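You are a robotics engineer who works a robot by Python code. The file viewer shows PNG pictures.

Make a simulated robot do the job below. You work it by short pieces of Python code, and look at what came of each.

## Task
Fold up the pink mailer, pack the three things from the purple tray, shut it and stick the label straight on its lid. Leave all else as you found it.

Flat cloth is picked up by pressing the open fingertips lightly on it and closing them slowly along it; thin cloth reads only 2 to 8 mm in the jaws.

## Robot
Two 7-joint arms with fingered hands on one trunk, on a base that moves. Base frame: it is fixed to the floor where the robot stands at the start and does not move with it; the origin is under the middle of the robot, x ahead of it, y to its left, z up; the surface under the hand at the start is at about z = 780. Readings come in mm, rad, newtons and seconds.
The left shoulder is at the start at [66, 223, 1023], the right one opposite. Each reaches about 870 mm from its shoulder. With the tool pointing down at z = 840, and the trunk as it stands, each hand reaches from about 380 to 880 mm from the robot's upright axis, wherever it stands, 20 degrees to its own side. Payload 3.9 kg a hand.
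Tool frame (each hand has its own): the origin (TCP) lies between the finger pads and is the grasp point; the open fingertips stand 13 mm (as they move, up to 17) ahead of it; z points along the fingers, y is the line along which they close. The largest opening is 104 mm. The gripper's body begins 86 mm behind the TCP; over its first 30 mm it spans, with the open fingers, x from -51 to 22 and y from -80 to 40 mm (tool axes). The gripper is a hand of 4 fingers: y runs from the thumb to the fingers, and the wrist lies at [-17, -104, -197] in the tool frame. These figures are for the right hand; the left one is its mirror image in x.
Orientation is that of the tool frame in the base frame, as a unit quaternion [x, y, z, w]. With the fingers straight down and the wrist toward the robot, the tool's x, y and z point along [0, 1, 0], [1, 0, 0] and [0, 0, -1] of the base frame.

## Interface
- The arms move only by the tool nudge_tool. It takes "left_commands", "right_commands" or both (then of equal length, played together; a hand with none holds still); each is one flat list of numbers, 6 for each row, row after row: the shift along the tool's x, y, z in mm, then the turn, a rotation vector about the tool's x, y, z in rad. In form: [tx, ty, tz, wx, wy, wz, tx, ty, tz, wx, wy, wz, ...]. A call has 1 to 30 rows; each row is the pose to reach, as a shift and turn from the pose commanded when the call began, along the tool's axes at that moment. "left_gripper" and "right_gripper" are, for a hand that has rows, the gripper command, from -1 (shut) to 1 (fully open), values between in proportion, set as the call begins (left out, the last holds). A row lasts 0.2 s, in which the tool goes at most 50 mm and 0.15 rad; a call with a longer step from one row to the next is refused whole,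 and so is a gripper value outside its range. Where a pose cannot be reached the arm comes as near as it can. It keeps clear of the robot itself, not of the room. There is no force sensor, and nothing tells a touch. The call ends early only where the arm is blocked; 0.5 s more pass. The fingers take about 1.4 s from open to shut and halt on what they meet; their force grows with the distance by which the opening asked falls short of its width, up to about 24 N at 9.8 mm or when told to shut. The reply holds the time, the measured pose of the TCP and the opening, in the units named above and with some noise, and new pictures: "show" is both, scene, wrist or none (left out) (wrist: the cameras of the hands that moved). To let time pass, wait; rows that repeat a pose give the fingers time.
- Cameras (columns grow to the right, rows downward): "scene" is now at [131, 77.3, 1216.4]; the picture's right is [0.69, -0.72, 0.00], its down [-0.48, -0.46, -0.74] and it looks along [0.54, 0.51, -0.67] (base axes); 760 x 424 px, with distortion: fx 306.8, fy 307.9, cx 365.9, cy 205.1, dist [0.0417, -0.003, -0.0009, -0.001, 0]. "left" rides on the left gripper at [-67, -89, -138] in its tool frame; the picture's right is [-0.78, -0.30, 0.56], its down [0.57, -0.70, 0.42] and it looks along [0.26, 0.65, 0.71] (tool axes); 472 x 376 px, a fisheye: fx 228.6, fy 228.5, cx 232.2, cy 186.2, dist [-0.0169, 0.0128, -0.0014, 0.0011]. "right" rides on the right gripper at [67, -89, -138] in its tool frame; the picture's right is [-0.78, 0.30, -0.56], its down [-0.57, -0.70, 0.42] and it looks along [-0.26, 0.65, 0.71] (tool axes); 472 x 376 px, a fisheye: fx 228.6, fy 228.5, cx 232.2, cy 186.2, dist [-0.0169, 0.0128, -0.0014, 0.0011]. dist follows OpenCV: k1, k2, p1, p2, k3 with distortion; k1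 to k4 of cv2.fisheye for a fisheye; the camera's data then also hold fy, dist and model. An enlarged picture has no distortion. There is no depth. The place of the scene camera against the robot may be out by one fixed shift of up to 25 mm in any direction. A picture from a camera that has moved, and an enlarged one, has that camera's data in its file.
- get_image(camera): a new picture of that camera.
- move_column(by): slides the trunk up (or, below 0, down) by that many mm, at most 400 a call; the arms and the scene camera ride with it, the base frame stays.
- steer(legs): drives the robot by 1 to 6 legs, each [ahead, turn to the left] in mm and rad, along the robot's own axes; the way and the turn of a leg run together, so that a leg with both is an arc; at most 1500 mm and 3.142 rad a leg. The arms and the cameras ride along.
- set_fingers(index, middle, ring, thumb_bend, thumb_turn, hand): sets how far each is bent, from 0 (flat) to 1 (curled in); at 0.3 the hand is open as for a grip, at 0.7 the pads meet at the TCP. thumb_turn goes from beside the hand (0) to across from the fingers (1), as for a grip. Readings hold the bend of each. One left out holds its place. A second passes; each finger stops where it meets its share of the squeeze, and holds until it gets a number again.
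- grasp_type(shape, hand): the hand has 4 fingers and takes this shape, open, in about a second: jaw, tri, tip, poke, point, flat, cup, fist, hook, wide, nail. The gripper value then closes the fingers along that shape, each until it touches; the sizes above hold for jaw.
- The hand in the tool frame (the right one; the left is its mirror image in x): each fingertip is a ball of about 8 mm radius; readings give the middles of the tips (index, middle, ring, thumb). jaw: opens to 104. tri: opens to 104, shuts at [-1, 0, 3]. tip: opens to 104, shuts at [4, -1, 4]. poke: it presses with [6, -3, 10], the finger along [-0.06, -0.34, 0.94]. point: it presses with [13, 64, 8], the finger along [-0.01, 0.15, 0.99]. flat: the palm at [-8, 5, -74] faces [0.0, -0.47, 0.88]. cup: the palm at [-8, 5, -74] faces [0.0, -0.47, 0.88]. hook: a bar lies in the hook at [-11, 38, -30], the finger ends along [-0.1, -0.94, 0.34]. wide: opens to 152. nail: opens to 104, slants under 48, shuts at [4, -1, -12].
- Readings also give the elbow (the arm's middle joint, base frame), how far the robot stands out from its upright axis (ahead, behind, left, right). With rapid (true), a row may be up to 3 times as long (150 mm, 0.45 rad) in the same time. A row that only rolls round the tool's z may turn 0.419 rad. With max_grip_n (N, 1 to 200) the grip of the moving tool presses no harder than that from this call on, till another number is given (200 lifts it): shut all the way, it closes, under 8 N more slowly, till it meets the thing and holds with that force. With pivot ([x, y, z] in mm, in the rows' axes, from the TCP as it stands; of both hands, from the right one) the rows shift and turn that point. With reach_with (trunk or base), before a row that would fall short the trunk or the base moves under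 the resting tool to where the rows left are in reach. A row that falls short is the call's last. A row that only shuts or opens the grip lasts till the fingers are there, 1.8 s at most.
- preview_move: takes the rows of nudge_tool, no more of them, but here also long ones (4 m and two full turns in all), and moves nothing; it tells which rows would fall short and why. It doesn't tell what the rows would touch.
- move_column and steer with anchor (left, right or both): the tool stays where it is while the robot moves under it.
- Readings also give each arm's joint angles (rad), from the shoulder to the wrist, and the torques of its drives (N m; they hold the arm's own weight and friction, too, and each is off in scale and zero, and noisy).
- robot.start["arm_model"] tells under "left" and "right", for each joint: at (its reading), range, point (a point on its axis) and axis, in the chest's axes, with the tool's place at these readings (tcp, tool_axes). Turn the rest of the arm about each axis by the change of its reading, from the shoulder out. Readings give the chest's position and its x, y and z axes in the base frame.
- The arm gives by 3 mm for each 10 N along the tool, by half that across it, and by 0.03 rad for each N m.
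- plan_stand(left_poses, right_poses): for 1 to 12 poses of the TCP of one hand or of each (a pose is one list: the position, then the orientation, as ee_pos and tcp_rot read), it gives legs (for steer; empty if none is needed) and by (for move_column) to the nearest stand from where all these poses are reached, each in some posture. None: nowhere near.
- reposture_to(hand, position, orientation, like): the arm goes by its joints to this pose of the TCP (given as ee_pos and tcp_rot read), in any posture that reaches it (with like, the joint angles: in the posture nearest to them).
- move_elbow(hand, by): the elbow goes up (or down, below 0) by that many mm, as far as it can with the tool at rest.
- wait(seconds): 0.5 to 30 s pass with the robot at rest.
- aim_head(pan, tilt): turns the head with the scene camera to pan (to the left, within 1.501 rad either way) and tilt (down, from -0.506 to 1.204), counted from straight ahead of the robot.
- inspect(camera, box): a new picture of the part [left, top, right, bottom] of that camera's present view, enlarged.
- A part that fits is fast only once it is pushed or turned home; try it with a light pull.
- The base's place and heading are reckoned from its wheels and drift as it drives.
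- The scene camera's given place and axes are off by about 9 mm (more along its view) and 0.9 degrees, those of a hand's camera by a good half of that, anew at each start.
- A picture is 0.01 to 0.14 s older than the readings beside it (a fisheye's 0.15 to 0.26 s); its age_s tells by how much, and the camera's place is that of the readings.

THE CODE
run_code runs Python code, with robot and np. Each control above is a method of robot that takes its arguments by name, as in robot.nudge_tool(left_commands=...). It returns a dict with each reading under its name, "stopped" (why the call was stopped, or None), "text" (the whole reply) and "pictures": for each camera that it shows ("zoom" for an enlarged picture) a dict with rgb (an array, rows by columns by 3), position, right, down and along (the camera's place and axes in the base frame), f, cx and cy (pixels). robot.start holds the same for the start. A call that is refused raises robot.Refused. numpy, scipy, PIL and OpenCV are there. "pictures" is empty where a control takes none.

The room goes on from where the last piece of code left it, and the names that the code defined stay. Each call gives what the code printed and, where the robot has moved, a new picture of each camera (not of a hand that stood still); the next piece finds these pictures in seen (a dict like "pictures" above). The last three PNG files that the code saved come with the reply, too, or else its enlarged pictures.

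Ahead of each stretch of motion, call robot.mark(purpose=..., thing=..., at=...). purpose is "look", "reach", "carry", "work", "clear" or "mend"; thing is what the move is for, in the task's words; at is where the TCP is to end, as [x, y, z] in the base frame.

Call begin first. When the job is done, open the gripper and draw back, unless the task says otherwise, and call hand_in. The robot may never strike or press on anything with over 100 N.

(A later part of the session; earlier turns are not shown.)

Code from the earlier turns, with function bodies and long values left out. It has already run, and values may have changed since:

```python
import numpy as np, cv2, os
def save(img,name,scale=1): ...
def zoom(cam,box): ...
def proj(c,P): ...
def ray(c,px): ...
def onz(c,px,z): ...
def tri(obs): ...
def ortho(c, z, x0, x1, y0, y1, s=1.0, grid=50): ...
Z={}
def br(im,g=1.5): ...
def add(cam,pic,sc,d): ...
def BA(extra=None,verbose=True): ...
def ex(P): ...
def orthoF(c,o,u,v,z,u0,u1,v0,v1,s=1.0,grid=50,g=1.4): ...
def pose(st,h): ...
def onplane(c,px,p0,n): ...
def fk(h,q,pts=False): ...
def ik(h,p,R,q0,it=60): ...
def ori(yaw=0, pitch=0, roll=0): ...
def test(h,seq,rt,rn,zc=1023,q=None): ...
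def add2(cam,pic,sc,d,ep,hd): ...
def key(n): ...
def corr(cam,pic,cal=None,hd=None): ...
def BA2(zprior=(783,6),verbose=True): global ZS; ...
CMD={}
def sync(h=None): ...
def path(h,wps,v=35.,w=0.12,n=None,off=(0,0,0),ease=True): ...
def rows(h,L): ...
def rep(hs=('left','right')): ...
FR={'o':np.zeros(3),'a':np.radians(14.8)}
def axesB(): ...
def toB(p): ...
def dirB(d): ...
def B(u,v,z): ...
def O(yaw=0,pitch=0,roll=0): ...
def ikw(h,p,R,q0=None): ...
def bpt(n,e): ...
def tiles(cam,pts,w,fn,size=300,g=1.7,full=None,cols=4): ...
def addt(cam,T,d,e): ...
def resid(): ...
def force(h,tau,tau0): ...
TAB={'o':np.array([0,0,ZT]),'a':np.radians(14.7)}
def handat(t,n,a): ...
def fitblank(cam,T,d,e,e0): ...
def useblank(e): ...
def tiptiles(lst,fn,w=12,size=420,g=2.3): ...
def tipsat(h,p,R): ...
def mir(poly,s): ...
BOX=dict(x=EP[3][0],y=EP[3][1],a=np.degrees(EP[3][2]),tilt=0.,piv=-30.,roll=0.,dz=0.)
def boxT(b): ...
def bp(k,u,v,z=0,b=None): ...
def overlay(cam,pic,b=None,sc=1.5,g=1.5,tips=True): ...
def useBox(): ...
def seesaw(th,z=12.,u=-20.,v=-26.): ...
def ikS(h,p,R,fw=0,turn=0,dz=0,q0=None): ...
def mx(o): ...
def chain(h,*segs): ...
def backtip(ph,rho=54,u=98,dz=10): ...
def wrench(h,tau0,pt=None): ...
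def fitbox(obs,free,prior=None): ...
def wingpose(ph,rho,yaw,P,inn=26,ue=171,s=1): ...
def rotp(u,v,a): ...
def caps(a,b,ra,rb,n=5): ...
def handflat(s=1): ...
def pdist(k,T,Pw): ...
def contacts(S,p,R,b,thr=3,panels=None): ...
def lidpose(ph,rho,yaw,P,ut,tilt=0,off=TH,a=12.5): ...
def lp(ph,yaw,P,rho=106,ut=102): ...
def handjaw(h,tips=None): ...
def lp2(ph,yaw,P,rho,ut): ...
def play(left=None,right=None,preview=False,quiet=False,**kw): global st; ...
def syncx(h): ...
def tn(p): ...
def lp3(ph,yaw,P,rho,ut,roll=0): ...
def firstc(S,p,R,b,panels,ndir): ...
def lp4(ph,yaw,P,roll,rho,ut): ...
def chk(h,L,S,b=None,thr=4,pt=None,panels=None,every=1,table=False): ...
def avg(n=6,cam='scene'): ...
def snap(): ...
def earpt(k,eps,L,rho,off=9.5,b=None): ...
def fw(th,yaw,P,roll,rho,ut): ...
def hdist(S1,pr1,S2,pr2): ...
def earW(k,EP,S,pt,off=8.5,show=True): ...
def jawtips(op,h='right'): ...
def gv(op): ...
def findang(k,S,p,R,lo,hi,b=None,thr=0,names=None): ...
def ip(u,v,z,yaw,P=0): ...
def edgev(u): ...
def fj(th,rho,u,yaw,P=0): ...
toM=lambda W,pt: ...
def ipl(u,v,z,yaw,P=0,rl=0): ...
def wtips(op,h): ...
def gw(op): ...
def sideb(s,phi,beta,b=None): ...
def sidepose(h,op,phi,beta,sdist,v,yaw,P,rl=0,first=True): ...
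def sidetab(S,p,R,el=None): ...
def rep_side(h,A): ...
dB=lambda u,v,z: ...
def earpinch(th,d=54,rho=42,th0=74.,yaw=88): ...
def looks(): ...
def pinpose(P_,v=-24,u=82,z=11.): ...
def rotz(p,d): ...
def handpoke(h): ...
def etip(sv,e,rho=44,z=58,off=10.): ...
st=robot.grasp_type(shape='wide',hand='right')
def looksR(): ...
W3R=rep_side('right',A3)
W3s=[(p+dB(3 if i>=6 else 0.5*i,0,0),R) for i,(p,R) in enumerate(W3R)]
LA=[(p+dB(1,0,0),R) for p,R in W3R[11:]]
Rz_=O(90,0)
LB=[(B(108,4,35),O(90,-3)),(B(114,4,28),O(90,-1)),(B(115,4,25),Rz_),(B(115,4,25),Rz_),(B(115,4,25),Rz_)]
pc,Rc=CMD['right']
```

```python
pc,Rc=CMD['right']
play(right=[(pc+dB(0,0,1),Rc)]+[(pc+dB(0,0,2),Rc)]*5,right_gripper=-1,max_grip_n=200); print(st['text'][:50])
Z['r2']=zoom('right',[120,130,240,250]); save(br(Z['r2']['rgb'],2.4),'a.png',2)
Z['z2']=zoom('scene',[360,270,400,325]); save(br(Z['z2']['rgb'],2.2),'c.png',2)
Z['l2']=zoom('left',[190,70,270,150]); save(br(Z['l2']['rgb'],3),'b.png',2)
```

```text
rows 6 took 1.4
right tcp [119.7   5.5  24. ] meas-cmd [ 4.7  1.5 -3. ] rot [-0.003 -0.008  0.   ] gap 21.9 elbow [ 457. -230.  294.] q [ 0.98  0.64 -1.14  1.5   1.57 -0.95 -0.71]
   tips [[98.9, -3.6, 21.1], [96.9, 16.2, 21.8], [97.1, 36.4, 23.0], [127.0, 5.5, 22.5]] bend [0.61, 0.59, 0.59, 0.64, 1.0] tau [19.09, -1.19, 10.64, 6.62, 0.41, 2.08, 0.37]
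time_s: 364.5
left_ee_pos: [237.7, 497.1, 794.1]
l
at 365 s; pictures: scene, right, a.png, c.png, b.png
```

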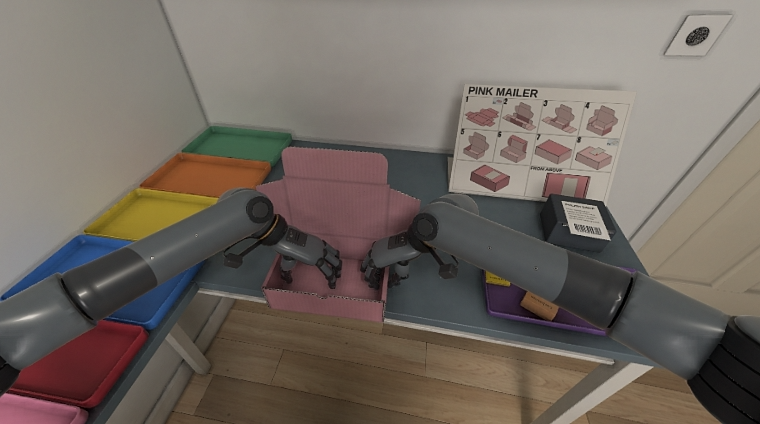

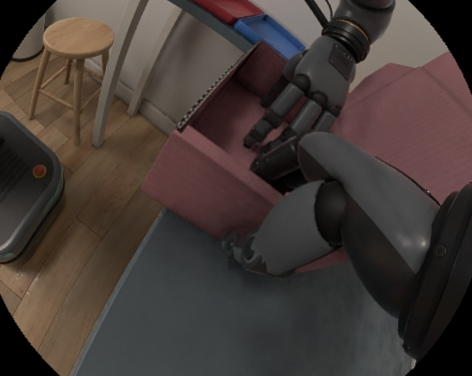

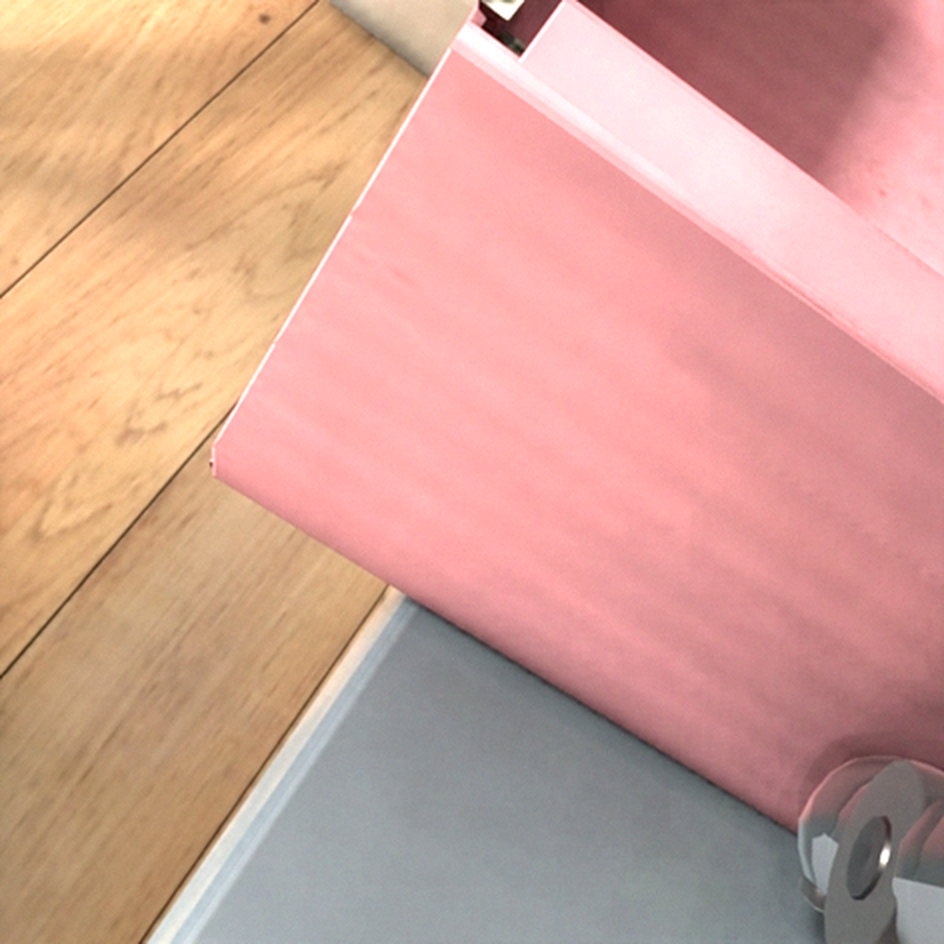

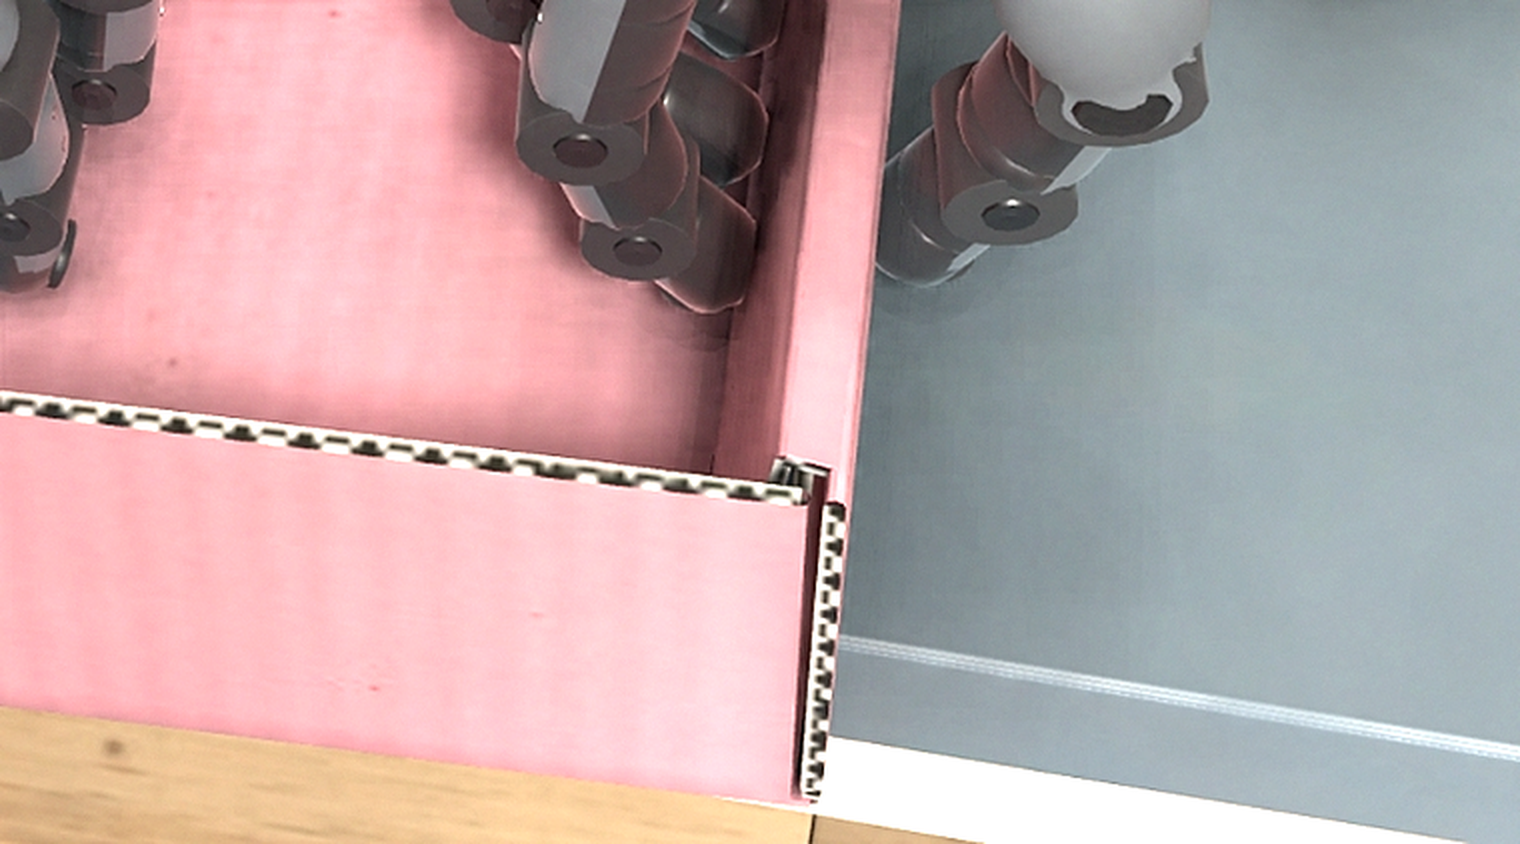

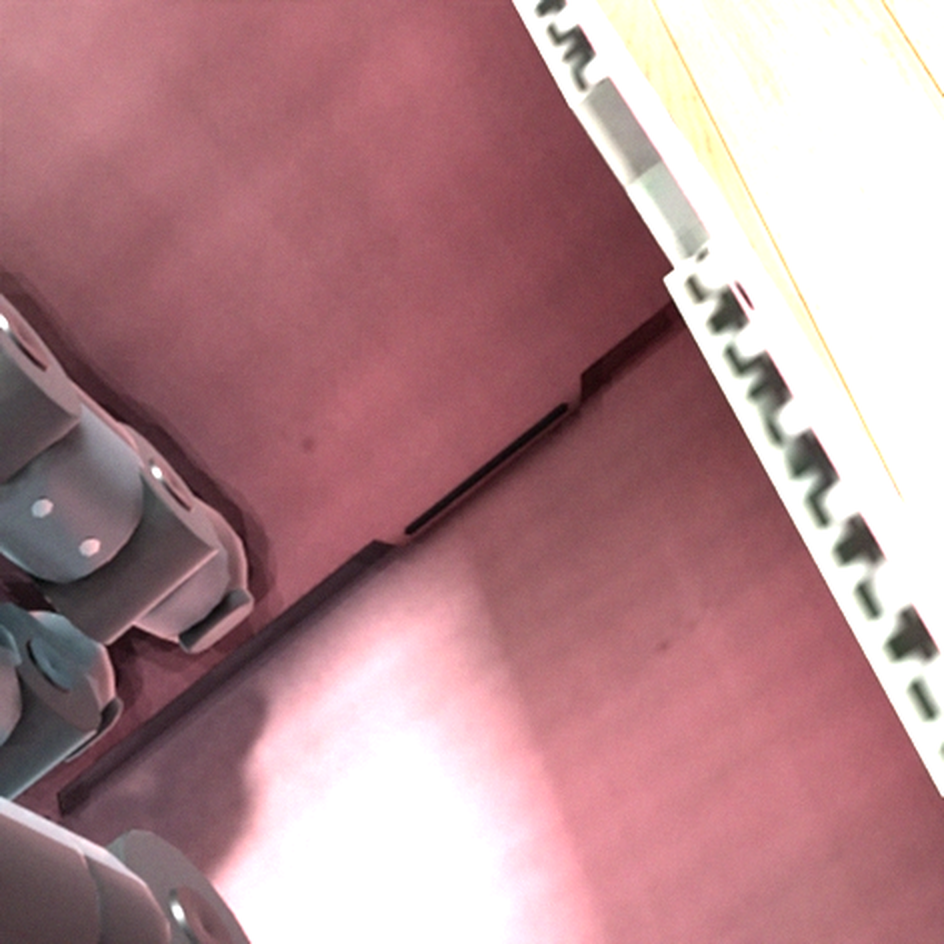

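```python
pc,Rc=CMD['right']
play(right=[(pc+dB(3,0,0),Rc)]+[(pc+dB(5.5,0,0),Rc)]*4); print(st['text'][:50])
Z['z2']=zoom('scene',[360,270,400,325]); save(br(Z['z2']['rgb'],2.2),'c.png',2)
Z['l2']=zoom('left',[190,70,270,150]); save(br(Z['l2']['rgb'],3),'b.png',2)
```

```text
rows 5 took 1.5
right tcp [124.3   5.   22.7] meas-cmd [ 3.8  1.  -4.3] rot [-0.005 -0.007  0.   ] gap 14.2 elbow [ 463. -225.  295.] q [ 0.98  0.65 -1.13  1.51  1.58 -0.95 -0.72]
   tips [[107.0, -2.7, 18.8], [104.9, 15.9, 20.3], [105.1, 36.5, 24.5], [126.1, 3.9, 21.4]] bend [0.63, 0.62, 0.62, 0.73, 1.0] tau [18.65, -0.24, 9.58, 5.13, 0.39, 1.53, 0.34]
time_s: 366.0
left_ee_pos: [237.5, 497.2, 794.0]
l
at 366 s; pictures: scene, right, c.png, b.png
```

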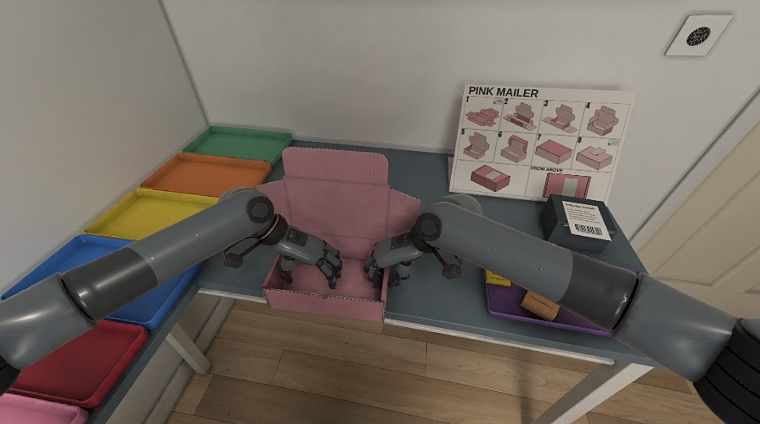

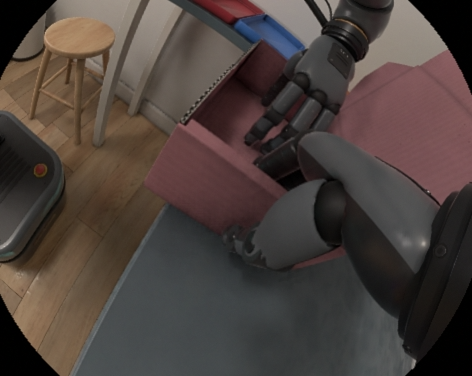

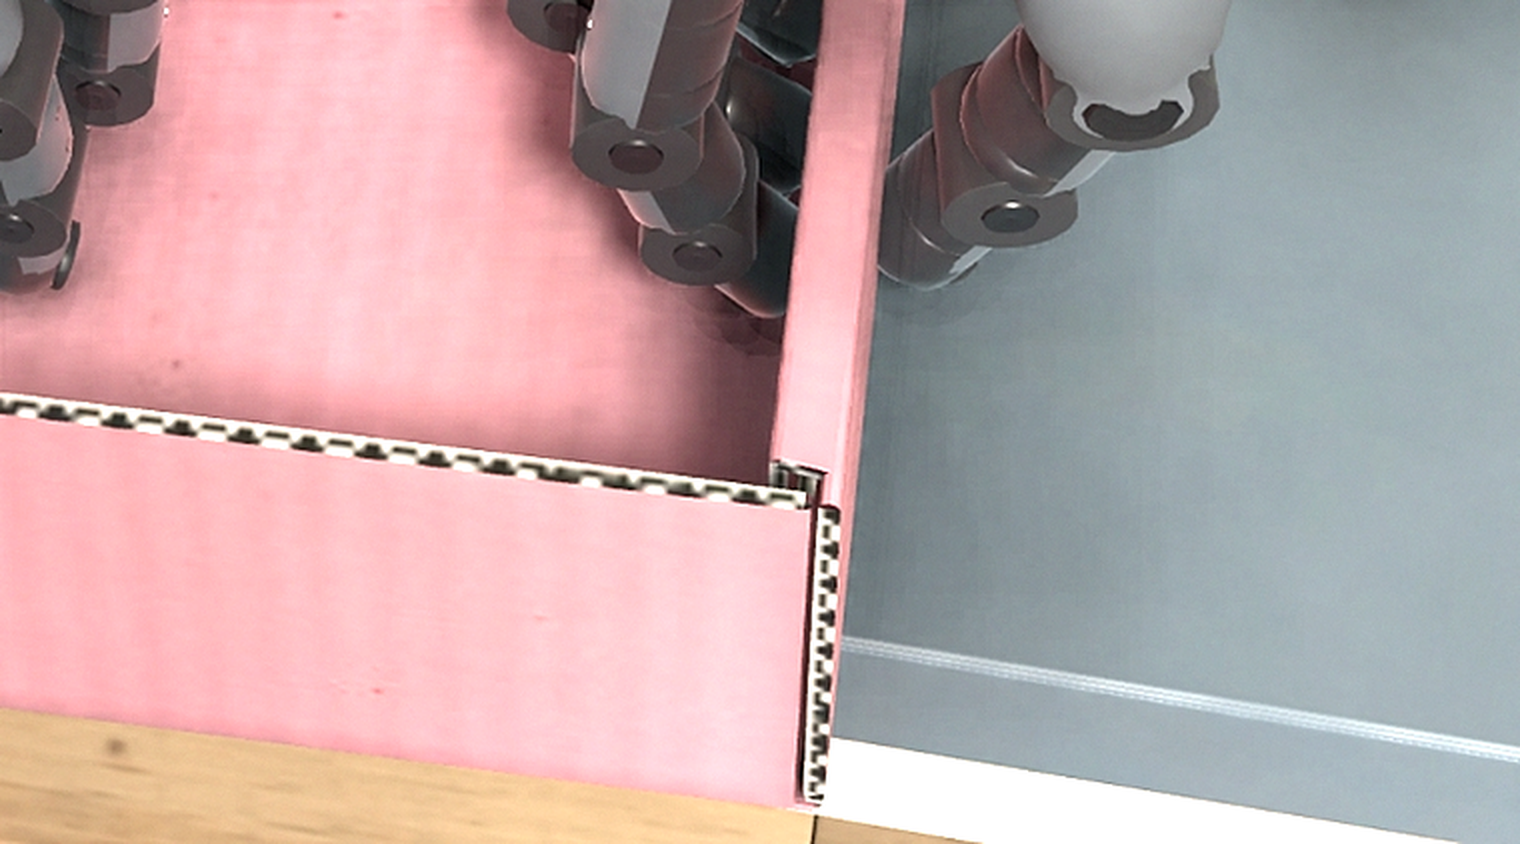

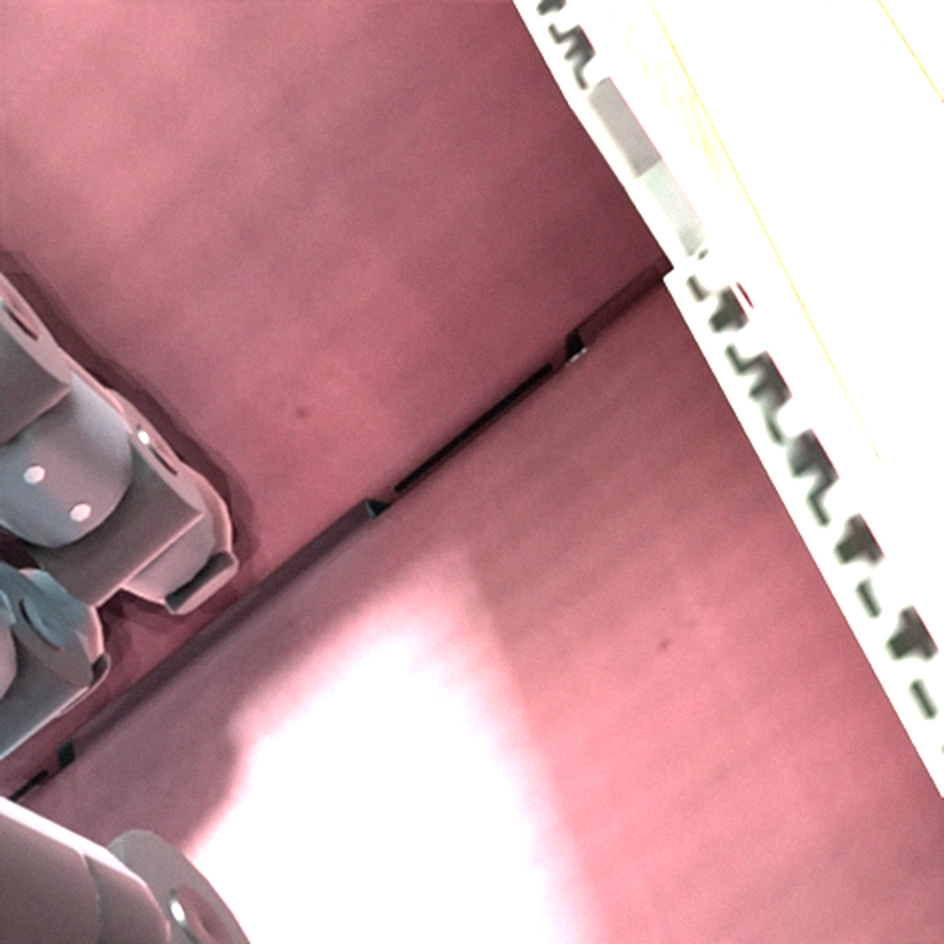

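```python
pc,Rc=CMD['right']; tg=pc+dB(3,0,-12)
robot.mark(purpose='work',thing='right inner wall of the pink mailer',at=[float(x) for x in tg])
play(right=path('right',[(tg,O(90,7))],n=4,ease=False)); print(st['text'][:50])
Z['z2']=zoom('scene',[372,285,400,315]); save(br(Z['z2']['rgb'],2.2),'c.png',2)
Z['l2']=zoom('left',[190,70,270,150]); save(br(Z['l2']['rgb'],3),'b.png',2)
Z['r2']=zoom('right',[200,40,290,130]); save(br(Z['r2']['rgb'],3),'a.png',2)
```

```text
rows 4 took 1.3
right tcp [123.    5.5  23. ] meas-cmd [-0.5  1.5  8. ] rot [ 0.004  0.008 -0.001] gap 13.2 elbow [ 452. -216.  302.] q [ 1.03  0.62 -1.19  1.49  1.5  -1.   -0.63]
   tips [[106.2, -2.2, 17.2], [103.9, 16.4, 18.7], [103.7, 37.0, 23.0], [124.5, 4.9, 22.1]] bend [0.64, 0.63, 0.62, 0.72, 1.0] tau [10.53, 0.41, 2.0, 0.89, -0.36, 0.3, 0.03]
time_s: 367.3
left_ee_pos: [237.2, 497.3, 794.1]
l
at 367 s; pictures: scene, right, c.png, b.png, a.png
```

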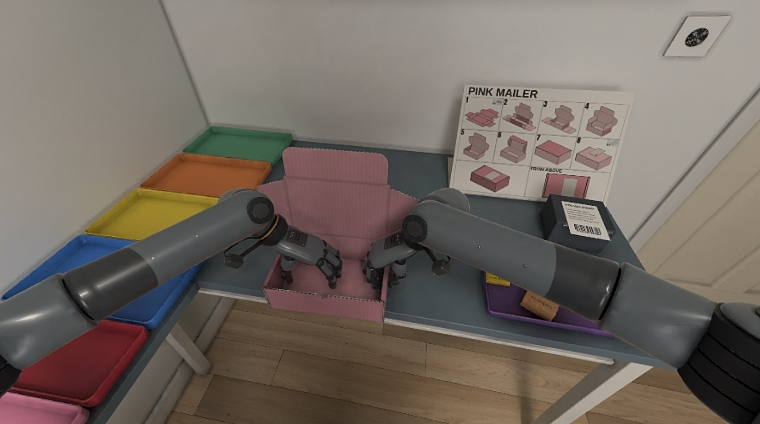

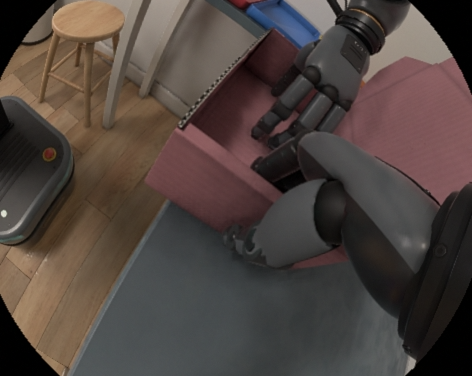

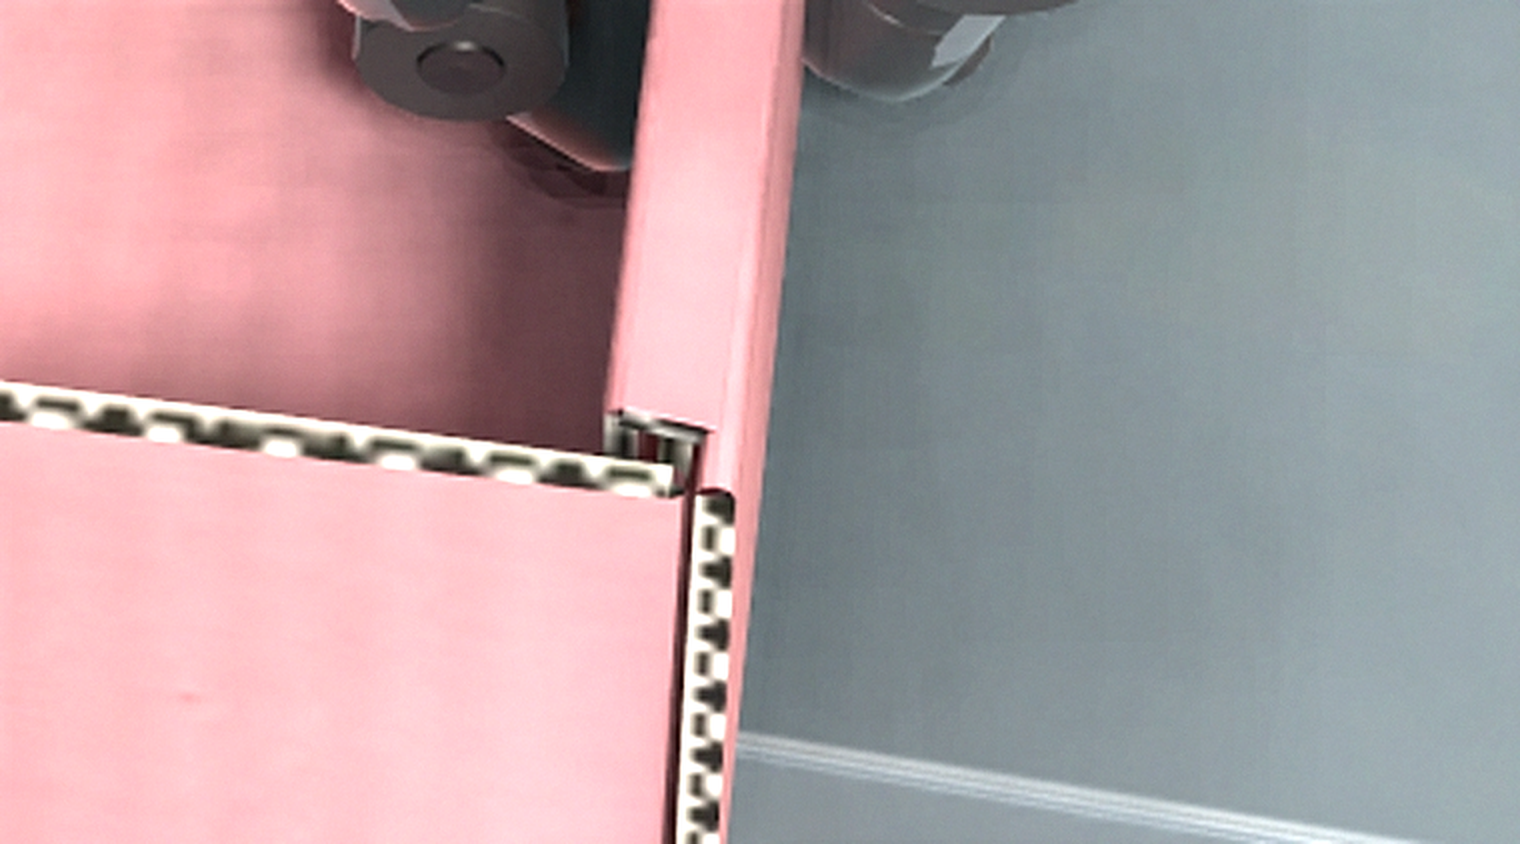

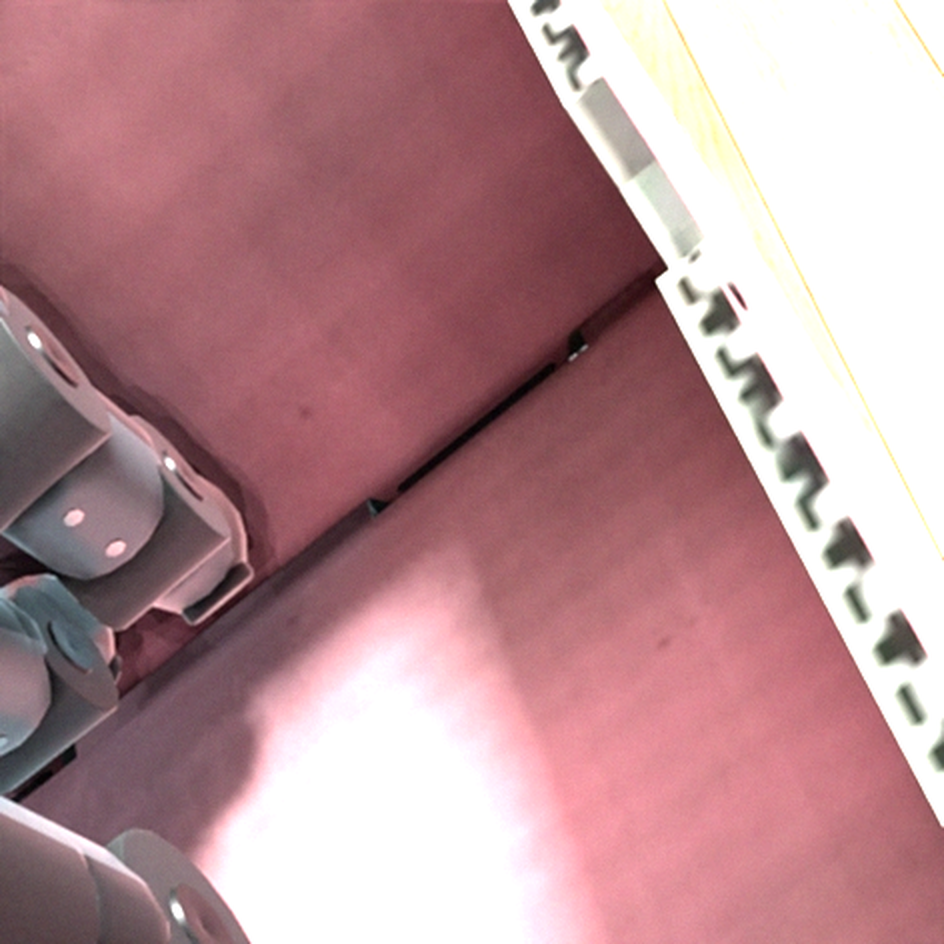

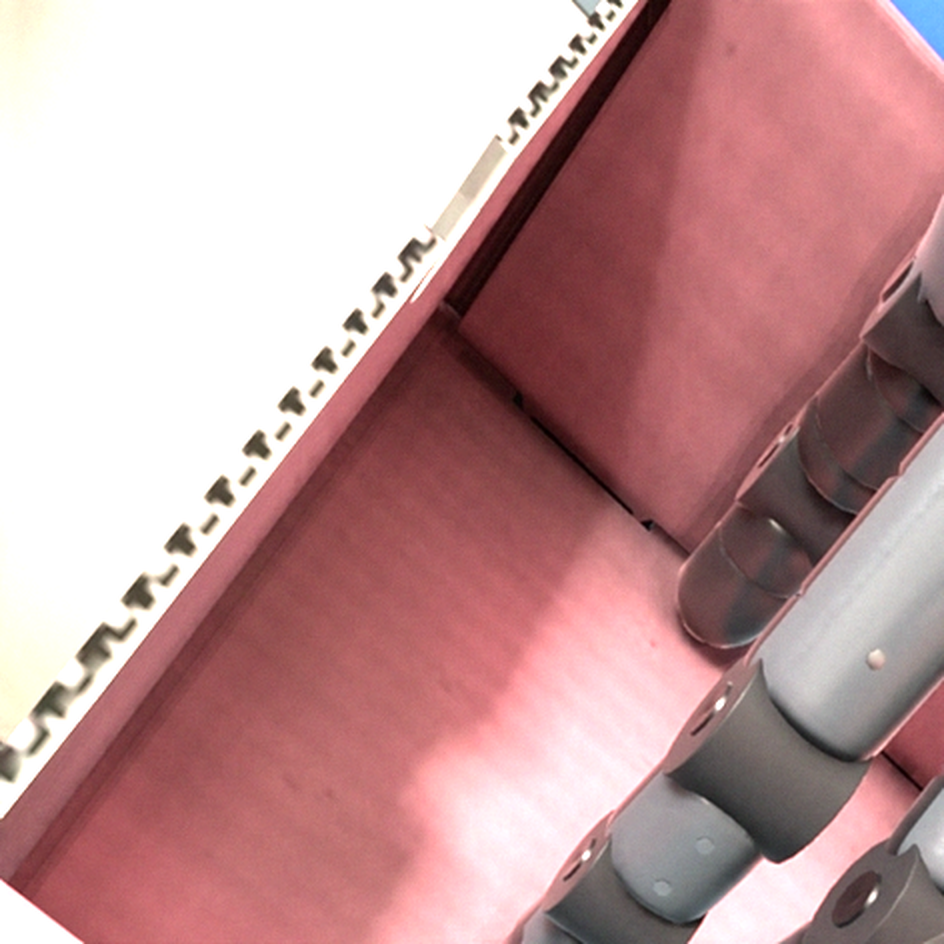

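```python
print(BOX); print(FR); print(TAB)
rep()
r=robot.get_image(camera='scene'); save(r['pictures']['scene']['rgb'],'s.png',2)
```

```text
{'x': np.float64(253.18286208811574), 'y': np.float64(452.29098853691914), 'a': np.float64(15.977282667059523), 'tilt': 0.0, 'piv': -7.0, 'roll': 0.0, 'dz': 0.0, 'F': np.float64(89.6643100667641), 'Bk': 86.5, 'lid': -3.0, 'tuck': 0.0, 'eFR': 91.0, 'eBR': 90.0, 'oR': 90.0, 'tR': 70.0, 'iR': 108.0, 'wR': np.float64(1.581344301374566), 'eFL': 90.0, 'eBL': 89.0, 'oL': 90.0, 'tL': 83.0, 'iL': 97.0, 'wL': np.float64(0.8106645038092849)}
{'o': array([253.183, 452.291, 780.2  ]), 'a': np.float64(0.2788561880620096)}
{'o': array([  0. ,   0. , 780.2]), 'a': np.float64(0.2565634000431664)}
left tcp [-47.7  -3.   13.9] meas-cmd [ 1.1  3.7 10.9] rot [ 0.017 -0.009  0.004] gap 79.1 elbow [-289. -323.  260.] q [ 0.59  0.89 -0.71  1.62  1.57 -1.12 -0.96]
   tips [[0.3, -8.1, 10.3], [-2.3, 14.3, 11.7], [-3.8, 36.4, 14.6], [-97.7, -8.2, 10.5]] bend [0.4, 0.4, 0.39, 0.4, 0.98] tau [4.56, 4.33, 0.18, 1.43, -0.65, -1.12, -0.17]
right tcp [123.    5.5  23. ] meas-cmd [-0.5  1.5  8. ] rot [ 0.004  0.008 -0.001] gap 13.2 elbow [ 452. -216.  302.] q [ 1.03  0.62 -1.19  1.49  1.5  -1.   -0.63]
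   tips [[106.2, -2.2, 17.2], [103.9, 16.4, 18.7], [103.7, 37.0, 23.0], [124.5, 4.9, 22.1]] bend [0.64, 0.63, 0.62, 0.72, 1.0] tau [10.53, 0.41, 2.0, 0.89, -0.36, 0.3, 0.03]
at 367 s; pictures: s.png
```

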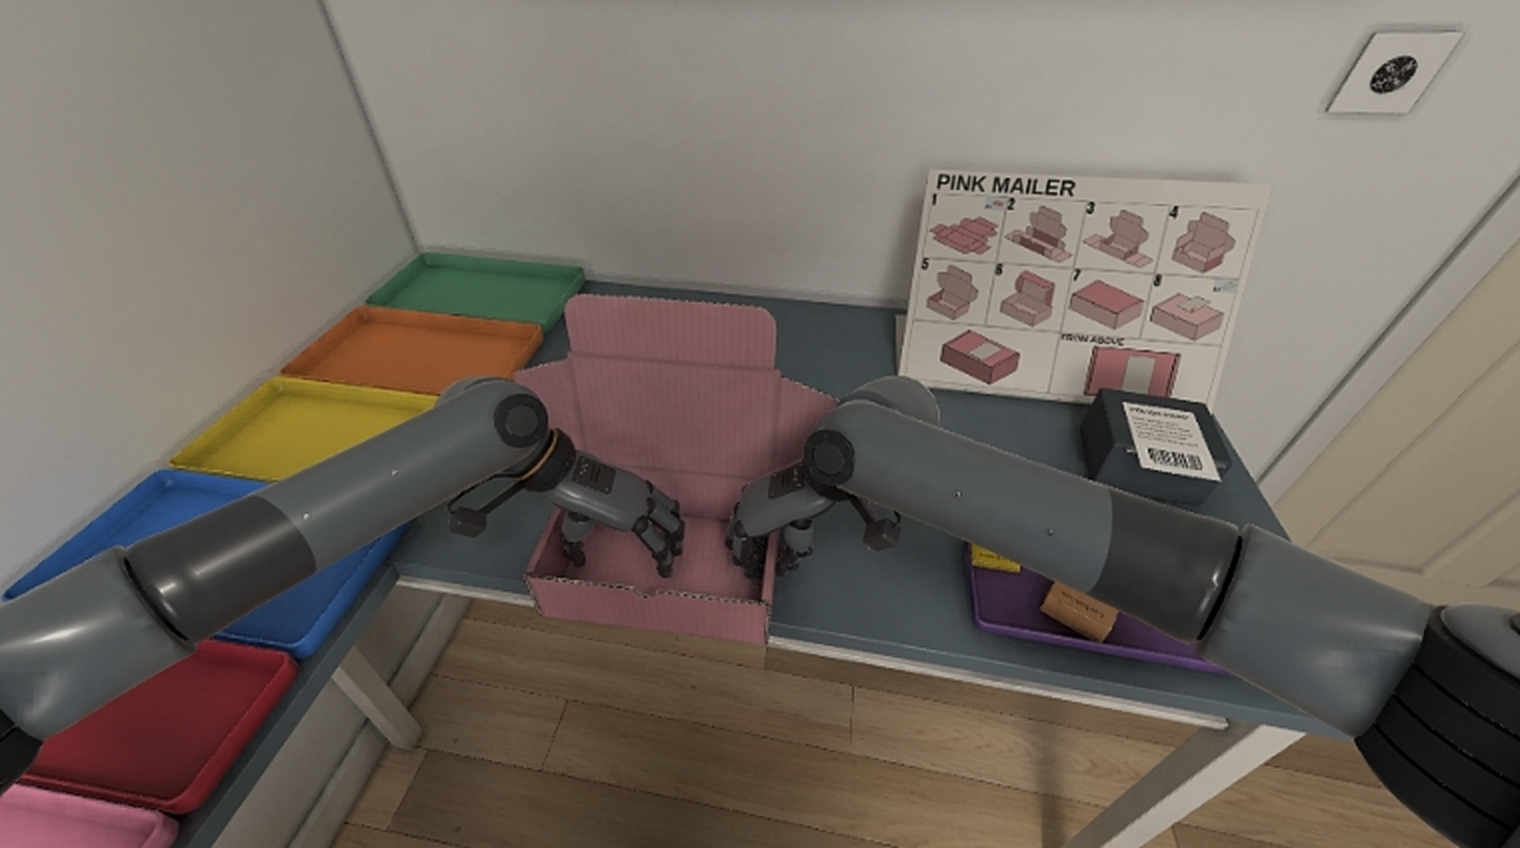

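```python
pl=robot.get_image(camera='left')['pictures']['left']; pr=robot.get_image(camera='right')['pictures']['right']
save(np.hstack([br(pl['rgb'],2.0),br(pr['rgb'],2.0)]),'a.png',2)
z=zoom('scene',[250,140,430,330]); save(br(z['rgb'],1.6),'b.png',1.5)
z=zoom('scene',[445,80,640,215]); save(br(z['rgb'],1.2),'c.png',1.5)
```

```text
at 367 s; pictures: a.png, b.png, c.png
```

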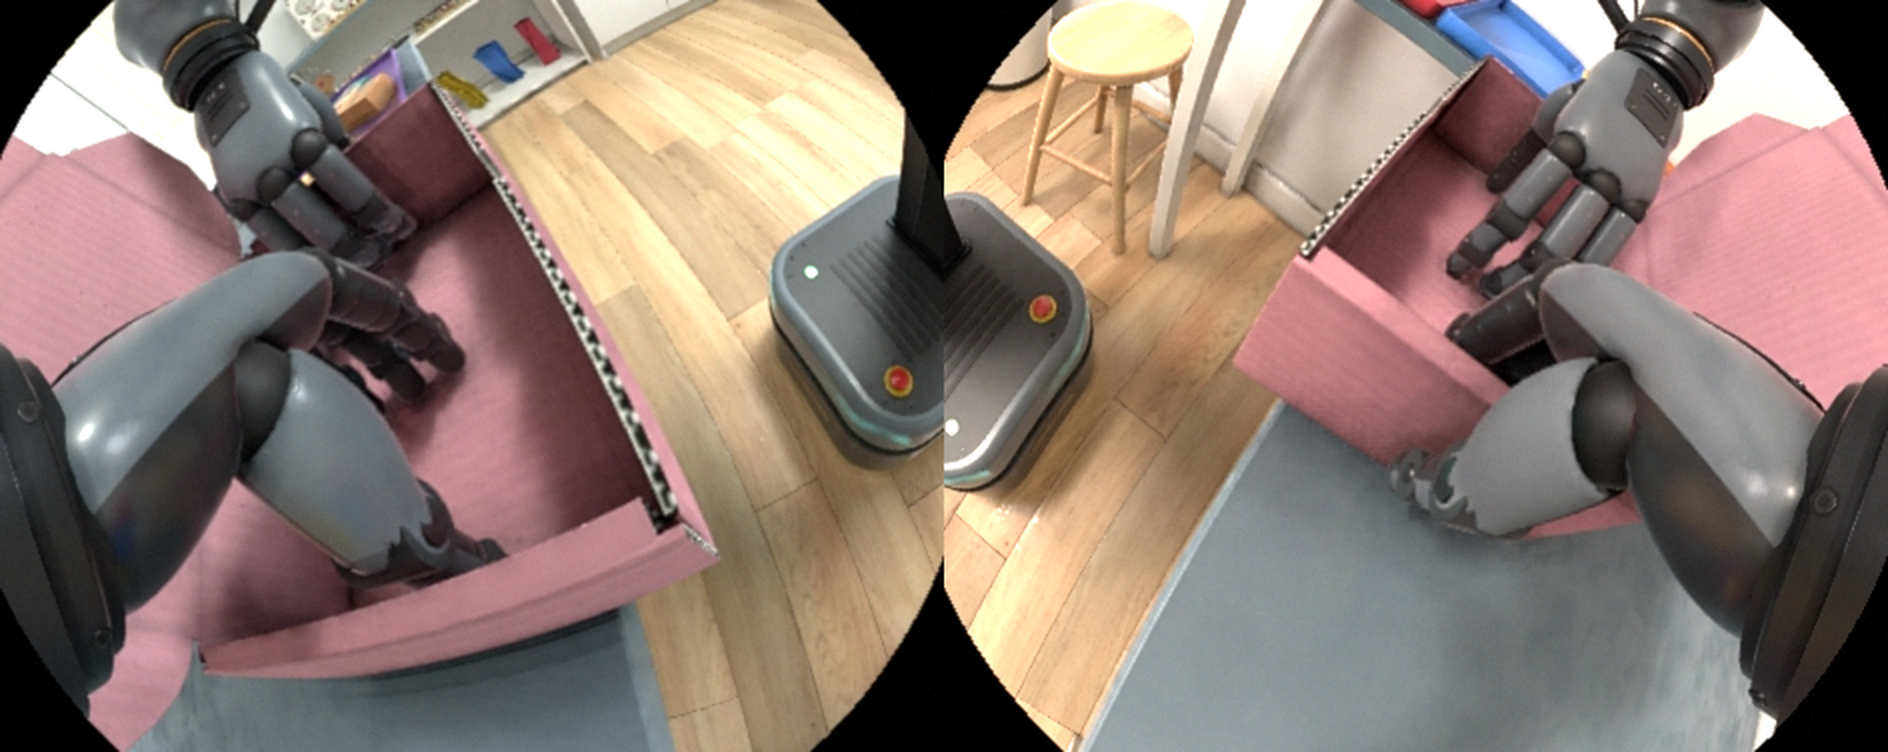

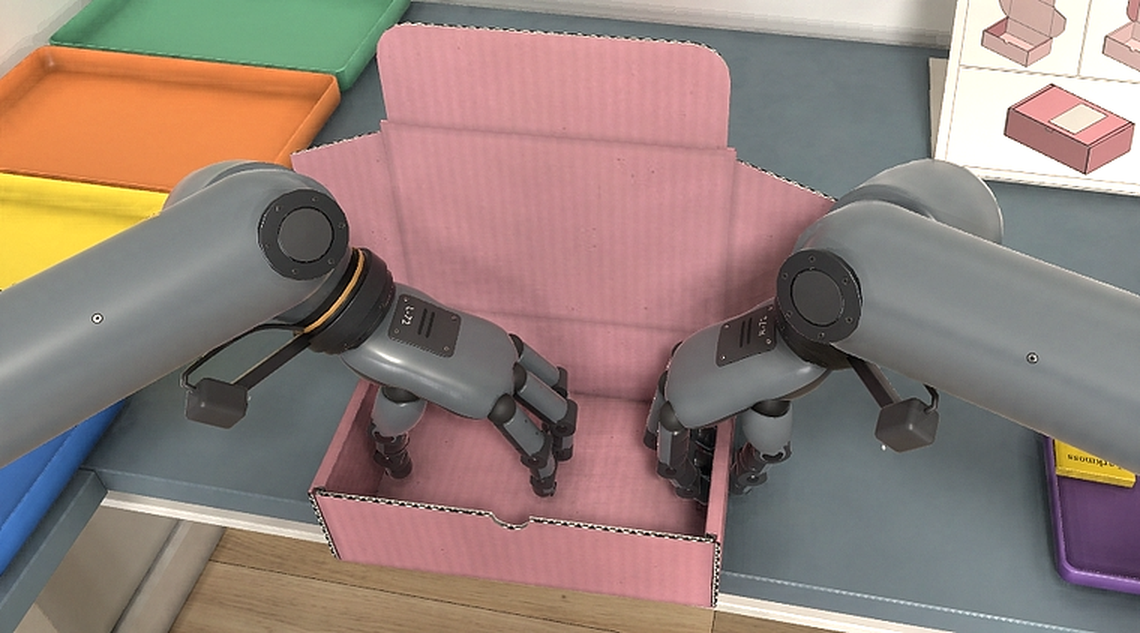

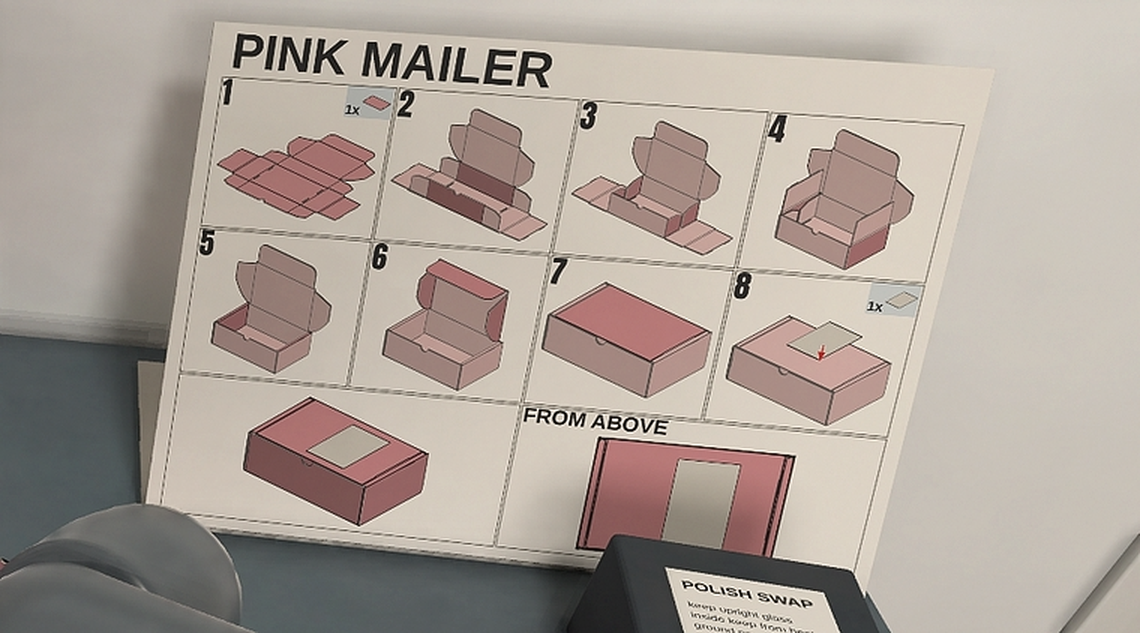

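```python
print(np.array([j['range'] for j in robot.start['arm_model']['right']['joints']]) if 'joints' in robot.start['arm_model']['right'] else robot.start['arm_model']['right'])
BOX.update(tR=88,iR=92)
SL=handjaw('left'); tl=np.array(st['left_fingertips'],float)
RL=O(-84,0,10)
print('ring rel',dirB(RL@tl[2]),'all',[np.round(dirB(RL@t),1) for t in tl])
ring=dirB(RL@tl[2])
pL=np.array([-48,75.3-8-ring[1],24.])
print(pL)
L1=path('left',[(B(-48,-3,17),O(-84,0)),(B(*pL),RL)],v=14)
chk('left',L1,SL,thr=10)
D=np.array([101,48,0.])
print('target tn',tn(B(*D)))
print(st.keys())
```

```text
{'at': [1.74271, 0.64804, -1.16413, 1.67953, -1.93173, 1.59855, -1.76749], 'range': [[-1.15192, 2.96706], [-0.40143, 2.56563], [-2.56563, 2.56563], [0.03491, 2.51327], [-2.86234, 2.86234], [-2.00713, 2.00713], [-3.00197, 3.00197]], 'point': [[69.9, -153.7, 0.1], [90.1, -216.1, 23.0], [170.4, -240.3, 45.1], [365.1, -268.2, 101.7], [408.5, -166.4, 125.0], [392.5, 72.8, 121.1], [425.6, 72.9, 77.2]], 'axis': [[0.0, -0.9554, 0.2954], [0.1712, -0.291, -0.9413], [0.9261, -0.2784, 0.2545], [-0.2902, -0.0949, 0.9522], [0.1391, 0.9803, 0.14], [-0.7833, 0.1954, -0.5902], [0.6019, 0.0005, -0.7986]], 'slides': [False, False, False, False, False, False, False], 'tcp': [496.9, 89.7, -75.4], 'tool_axes': [[-0.0003, 1.0, 0.0003], [1.0, 0.0003, 0.0], [0.0, 0.0003, -1.0]]}
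ring rel [44.319 38.495  5.527] all [array([47.8, -4.9, -5.8]), array([45.5, 17.1, -0.8]), array([44.3, 38.5,  5.5]), array([-50.1,  -4.3,  -2.7])]
[-48.     28.805  24.   ]
0 [-48  -4  14] e0 q4 1.60 el [-286 -322  263] {'index-floor': -1.0, 'middle-floor': 0.1, 'ring-floor': 2.6, 'thumb-iL': -3.2, 'thumb-tL': 4.6, 'thumb-eFL': 4.6, 'thumb-oL': 6.9, 'thumb-floor': -0.8}
1 [-48   2  20] e0 q4 1.63 el [-288 -324  265] {'index-floor': 4.2, 'middle-floor': 6.4, 'ring-floor': 10.0, 'thumb-tL': 3.5, 'thumb-iL': -2.2, 'thumb-eFL': 6.2, 'thumb-oL': 7.9, 'thumb-floor': 4.9}
2 [-48  15  23] e0 q4 1.64 el [-288 -325  263] {'index-floor': 6.5, 'thumb-tL': 2.5, 'thumb-iL': -2.0, 'thumb-eBL': 8.2, 'thumb-oL': 8.2, 'thumb-eFL': 8.8, 'thumb-floor': 8.1}
3 [-48  29  24] e0 q4 1.63 el [-285 -323  261] {'index-floor': 6.8, 'ring-Bk': 0.1, 'ring-lid': 8.8, 'thumb-tL': 2.3, 'thumb-iL': -2.0, 'thumb-eBL': 7.4, 'thumb-oL': 8.1, 'thumb-floor': 8.9}
target tn [-273.334  409.908]
dict_keys(['stopped', 'text', 'time_s', 'left_ee_pos', 'left_tcp_rot', 'left_finger_gap', 'left_shape', 'left_bend', 'left_fingertips', 'left_joint angles', 'left_joint torques', 'left_elbow', 'right_ee_pos', 'right_tcp_rot', 'right_finger_gap', 'right_shape', 'right_bend', 'right_fingertips', 'right_joint angles', 'right_joint torques', 'right_elbow', "right joints allow a turn about the tool's z of", 'trunk travel left (down, up)', 'robot x, y, heading', 'stands out', 'chest position', 'chest axes', 'head pan, tilt', 'pictures'])
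at 367 s; pictures: none, as the robot has not moved
```

```python
RR=CMD['right'][1]; pr0=toB(CMD['right'][0]); pr1=np.array([pr0[0],pr0[1],22.5])
pL=np.array([-41,28.0,24.])
L1=path('left',[(B(-48,-4,17),O(-84,0)),(B(*pL),RL)],n=5)
R1=path('right',[(B(*pr1),RR)],n=2); R1+= [R1[-1]]*3
sv=dict(CMD); CMD['left']=L1[-1]; CMD['right']=R1[-1]
L2=path('left',[(B(*(pL+D)),RL)],n=9); R2=path('right',[(B(*(pr1+D)),RR)],n=9); CMD.update(sv)
play(left=L1+L2,right=R1+R2,preview=True)
robot.mark(purpose='carry',thing='pink mailer',at=B(*(pr1+D)).tolist())
play(left=L1+L2,right=R1+R2)
BOX['x'],BOX['y']=B(*D)[:2]; useBox()
Z['z2']=zoom('scene',[290,130,490,320]); save(overlay('scene',Z['z2'],sc=2),'c.png')
```

```text
14 rows; every row is in reach
rows 14 took 3.9
left tcp [59.7 76.6 23.5] meas-cmd [-0.3  0.6 -0.5] rot [-0.001  0.005 -0.003] gap 80.1 elbow [-211. -261.  255.] q [ 0.81  0.61 -0.84  1.41  1.35 -1.01 -0.89]
   tips [[107.4, 71.5, 17.5], [105.4, 92.5, 21.2], [104.1, 114.9, 28.8], [11.0, 71.8, 21.4]] bend [0.39, 0.39, 0.39, 0.39, 0.99] tau [17.97, 3.45, 5.39, 6.42, -0.58, 0.46, 0.08]
right tcp [222.3  54.1  23.5] meas-cmd [-2.2  2.1  1. ] rot [-0.004  0.006  0.   ] gap 13.8 elbow [ 477. -226.  311.] q [ 1.02  0.72 -1.1   1.34  1.67 -1.09 -0.92]
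   tips [[203.6, 45.9, 18.2], [203.3, 64.4, 18.8], [203.0, 84.7, 21.6], [222.9, 54.3, 22.4]] bend [0.63, 0.62, 0.62, 0.72, 1.0] tau [15.31, 4.92, 5.45, 1.01, -0.66, 0.01, 0.14]
at 371 s; pictures: scene, right, left, c.png
```

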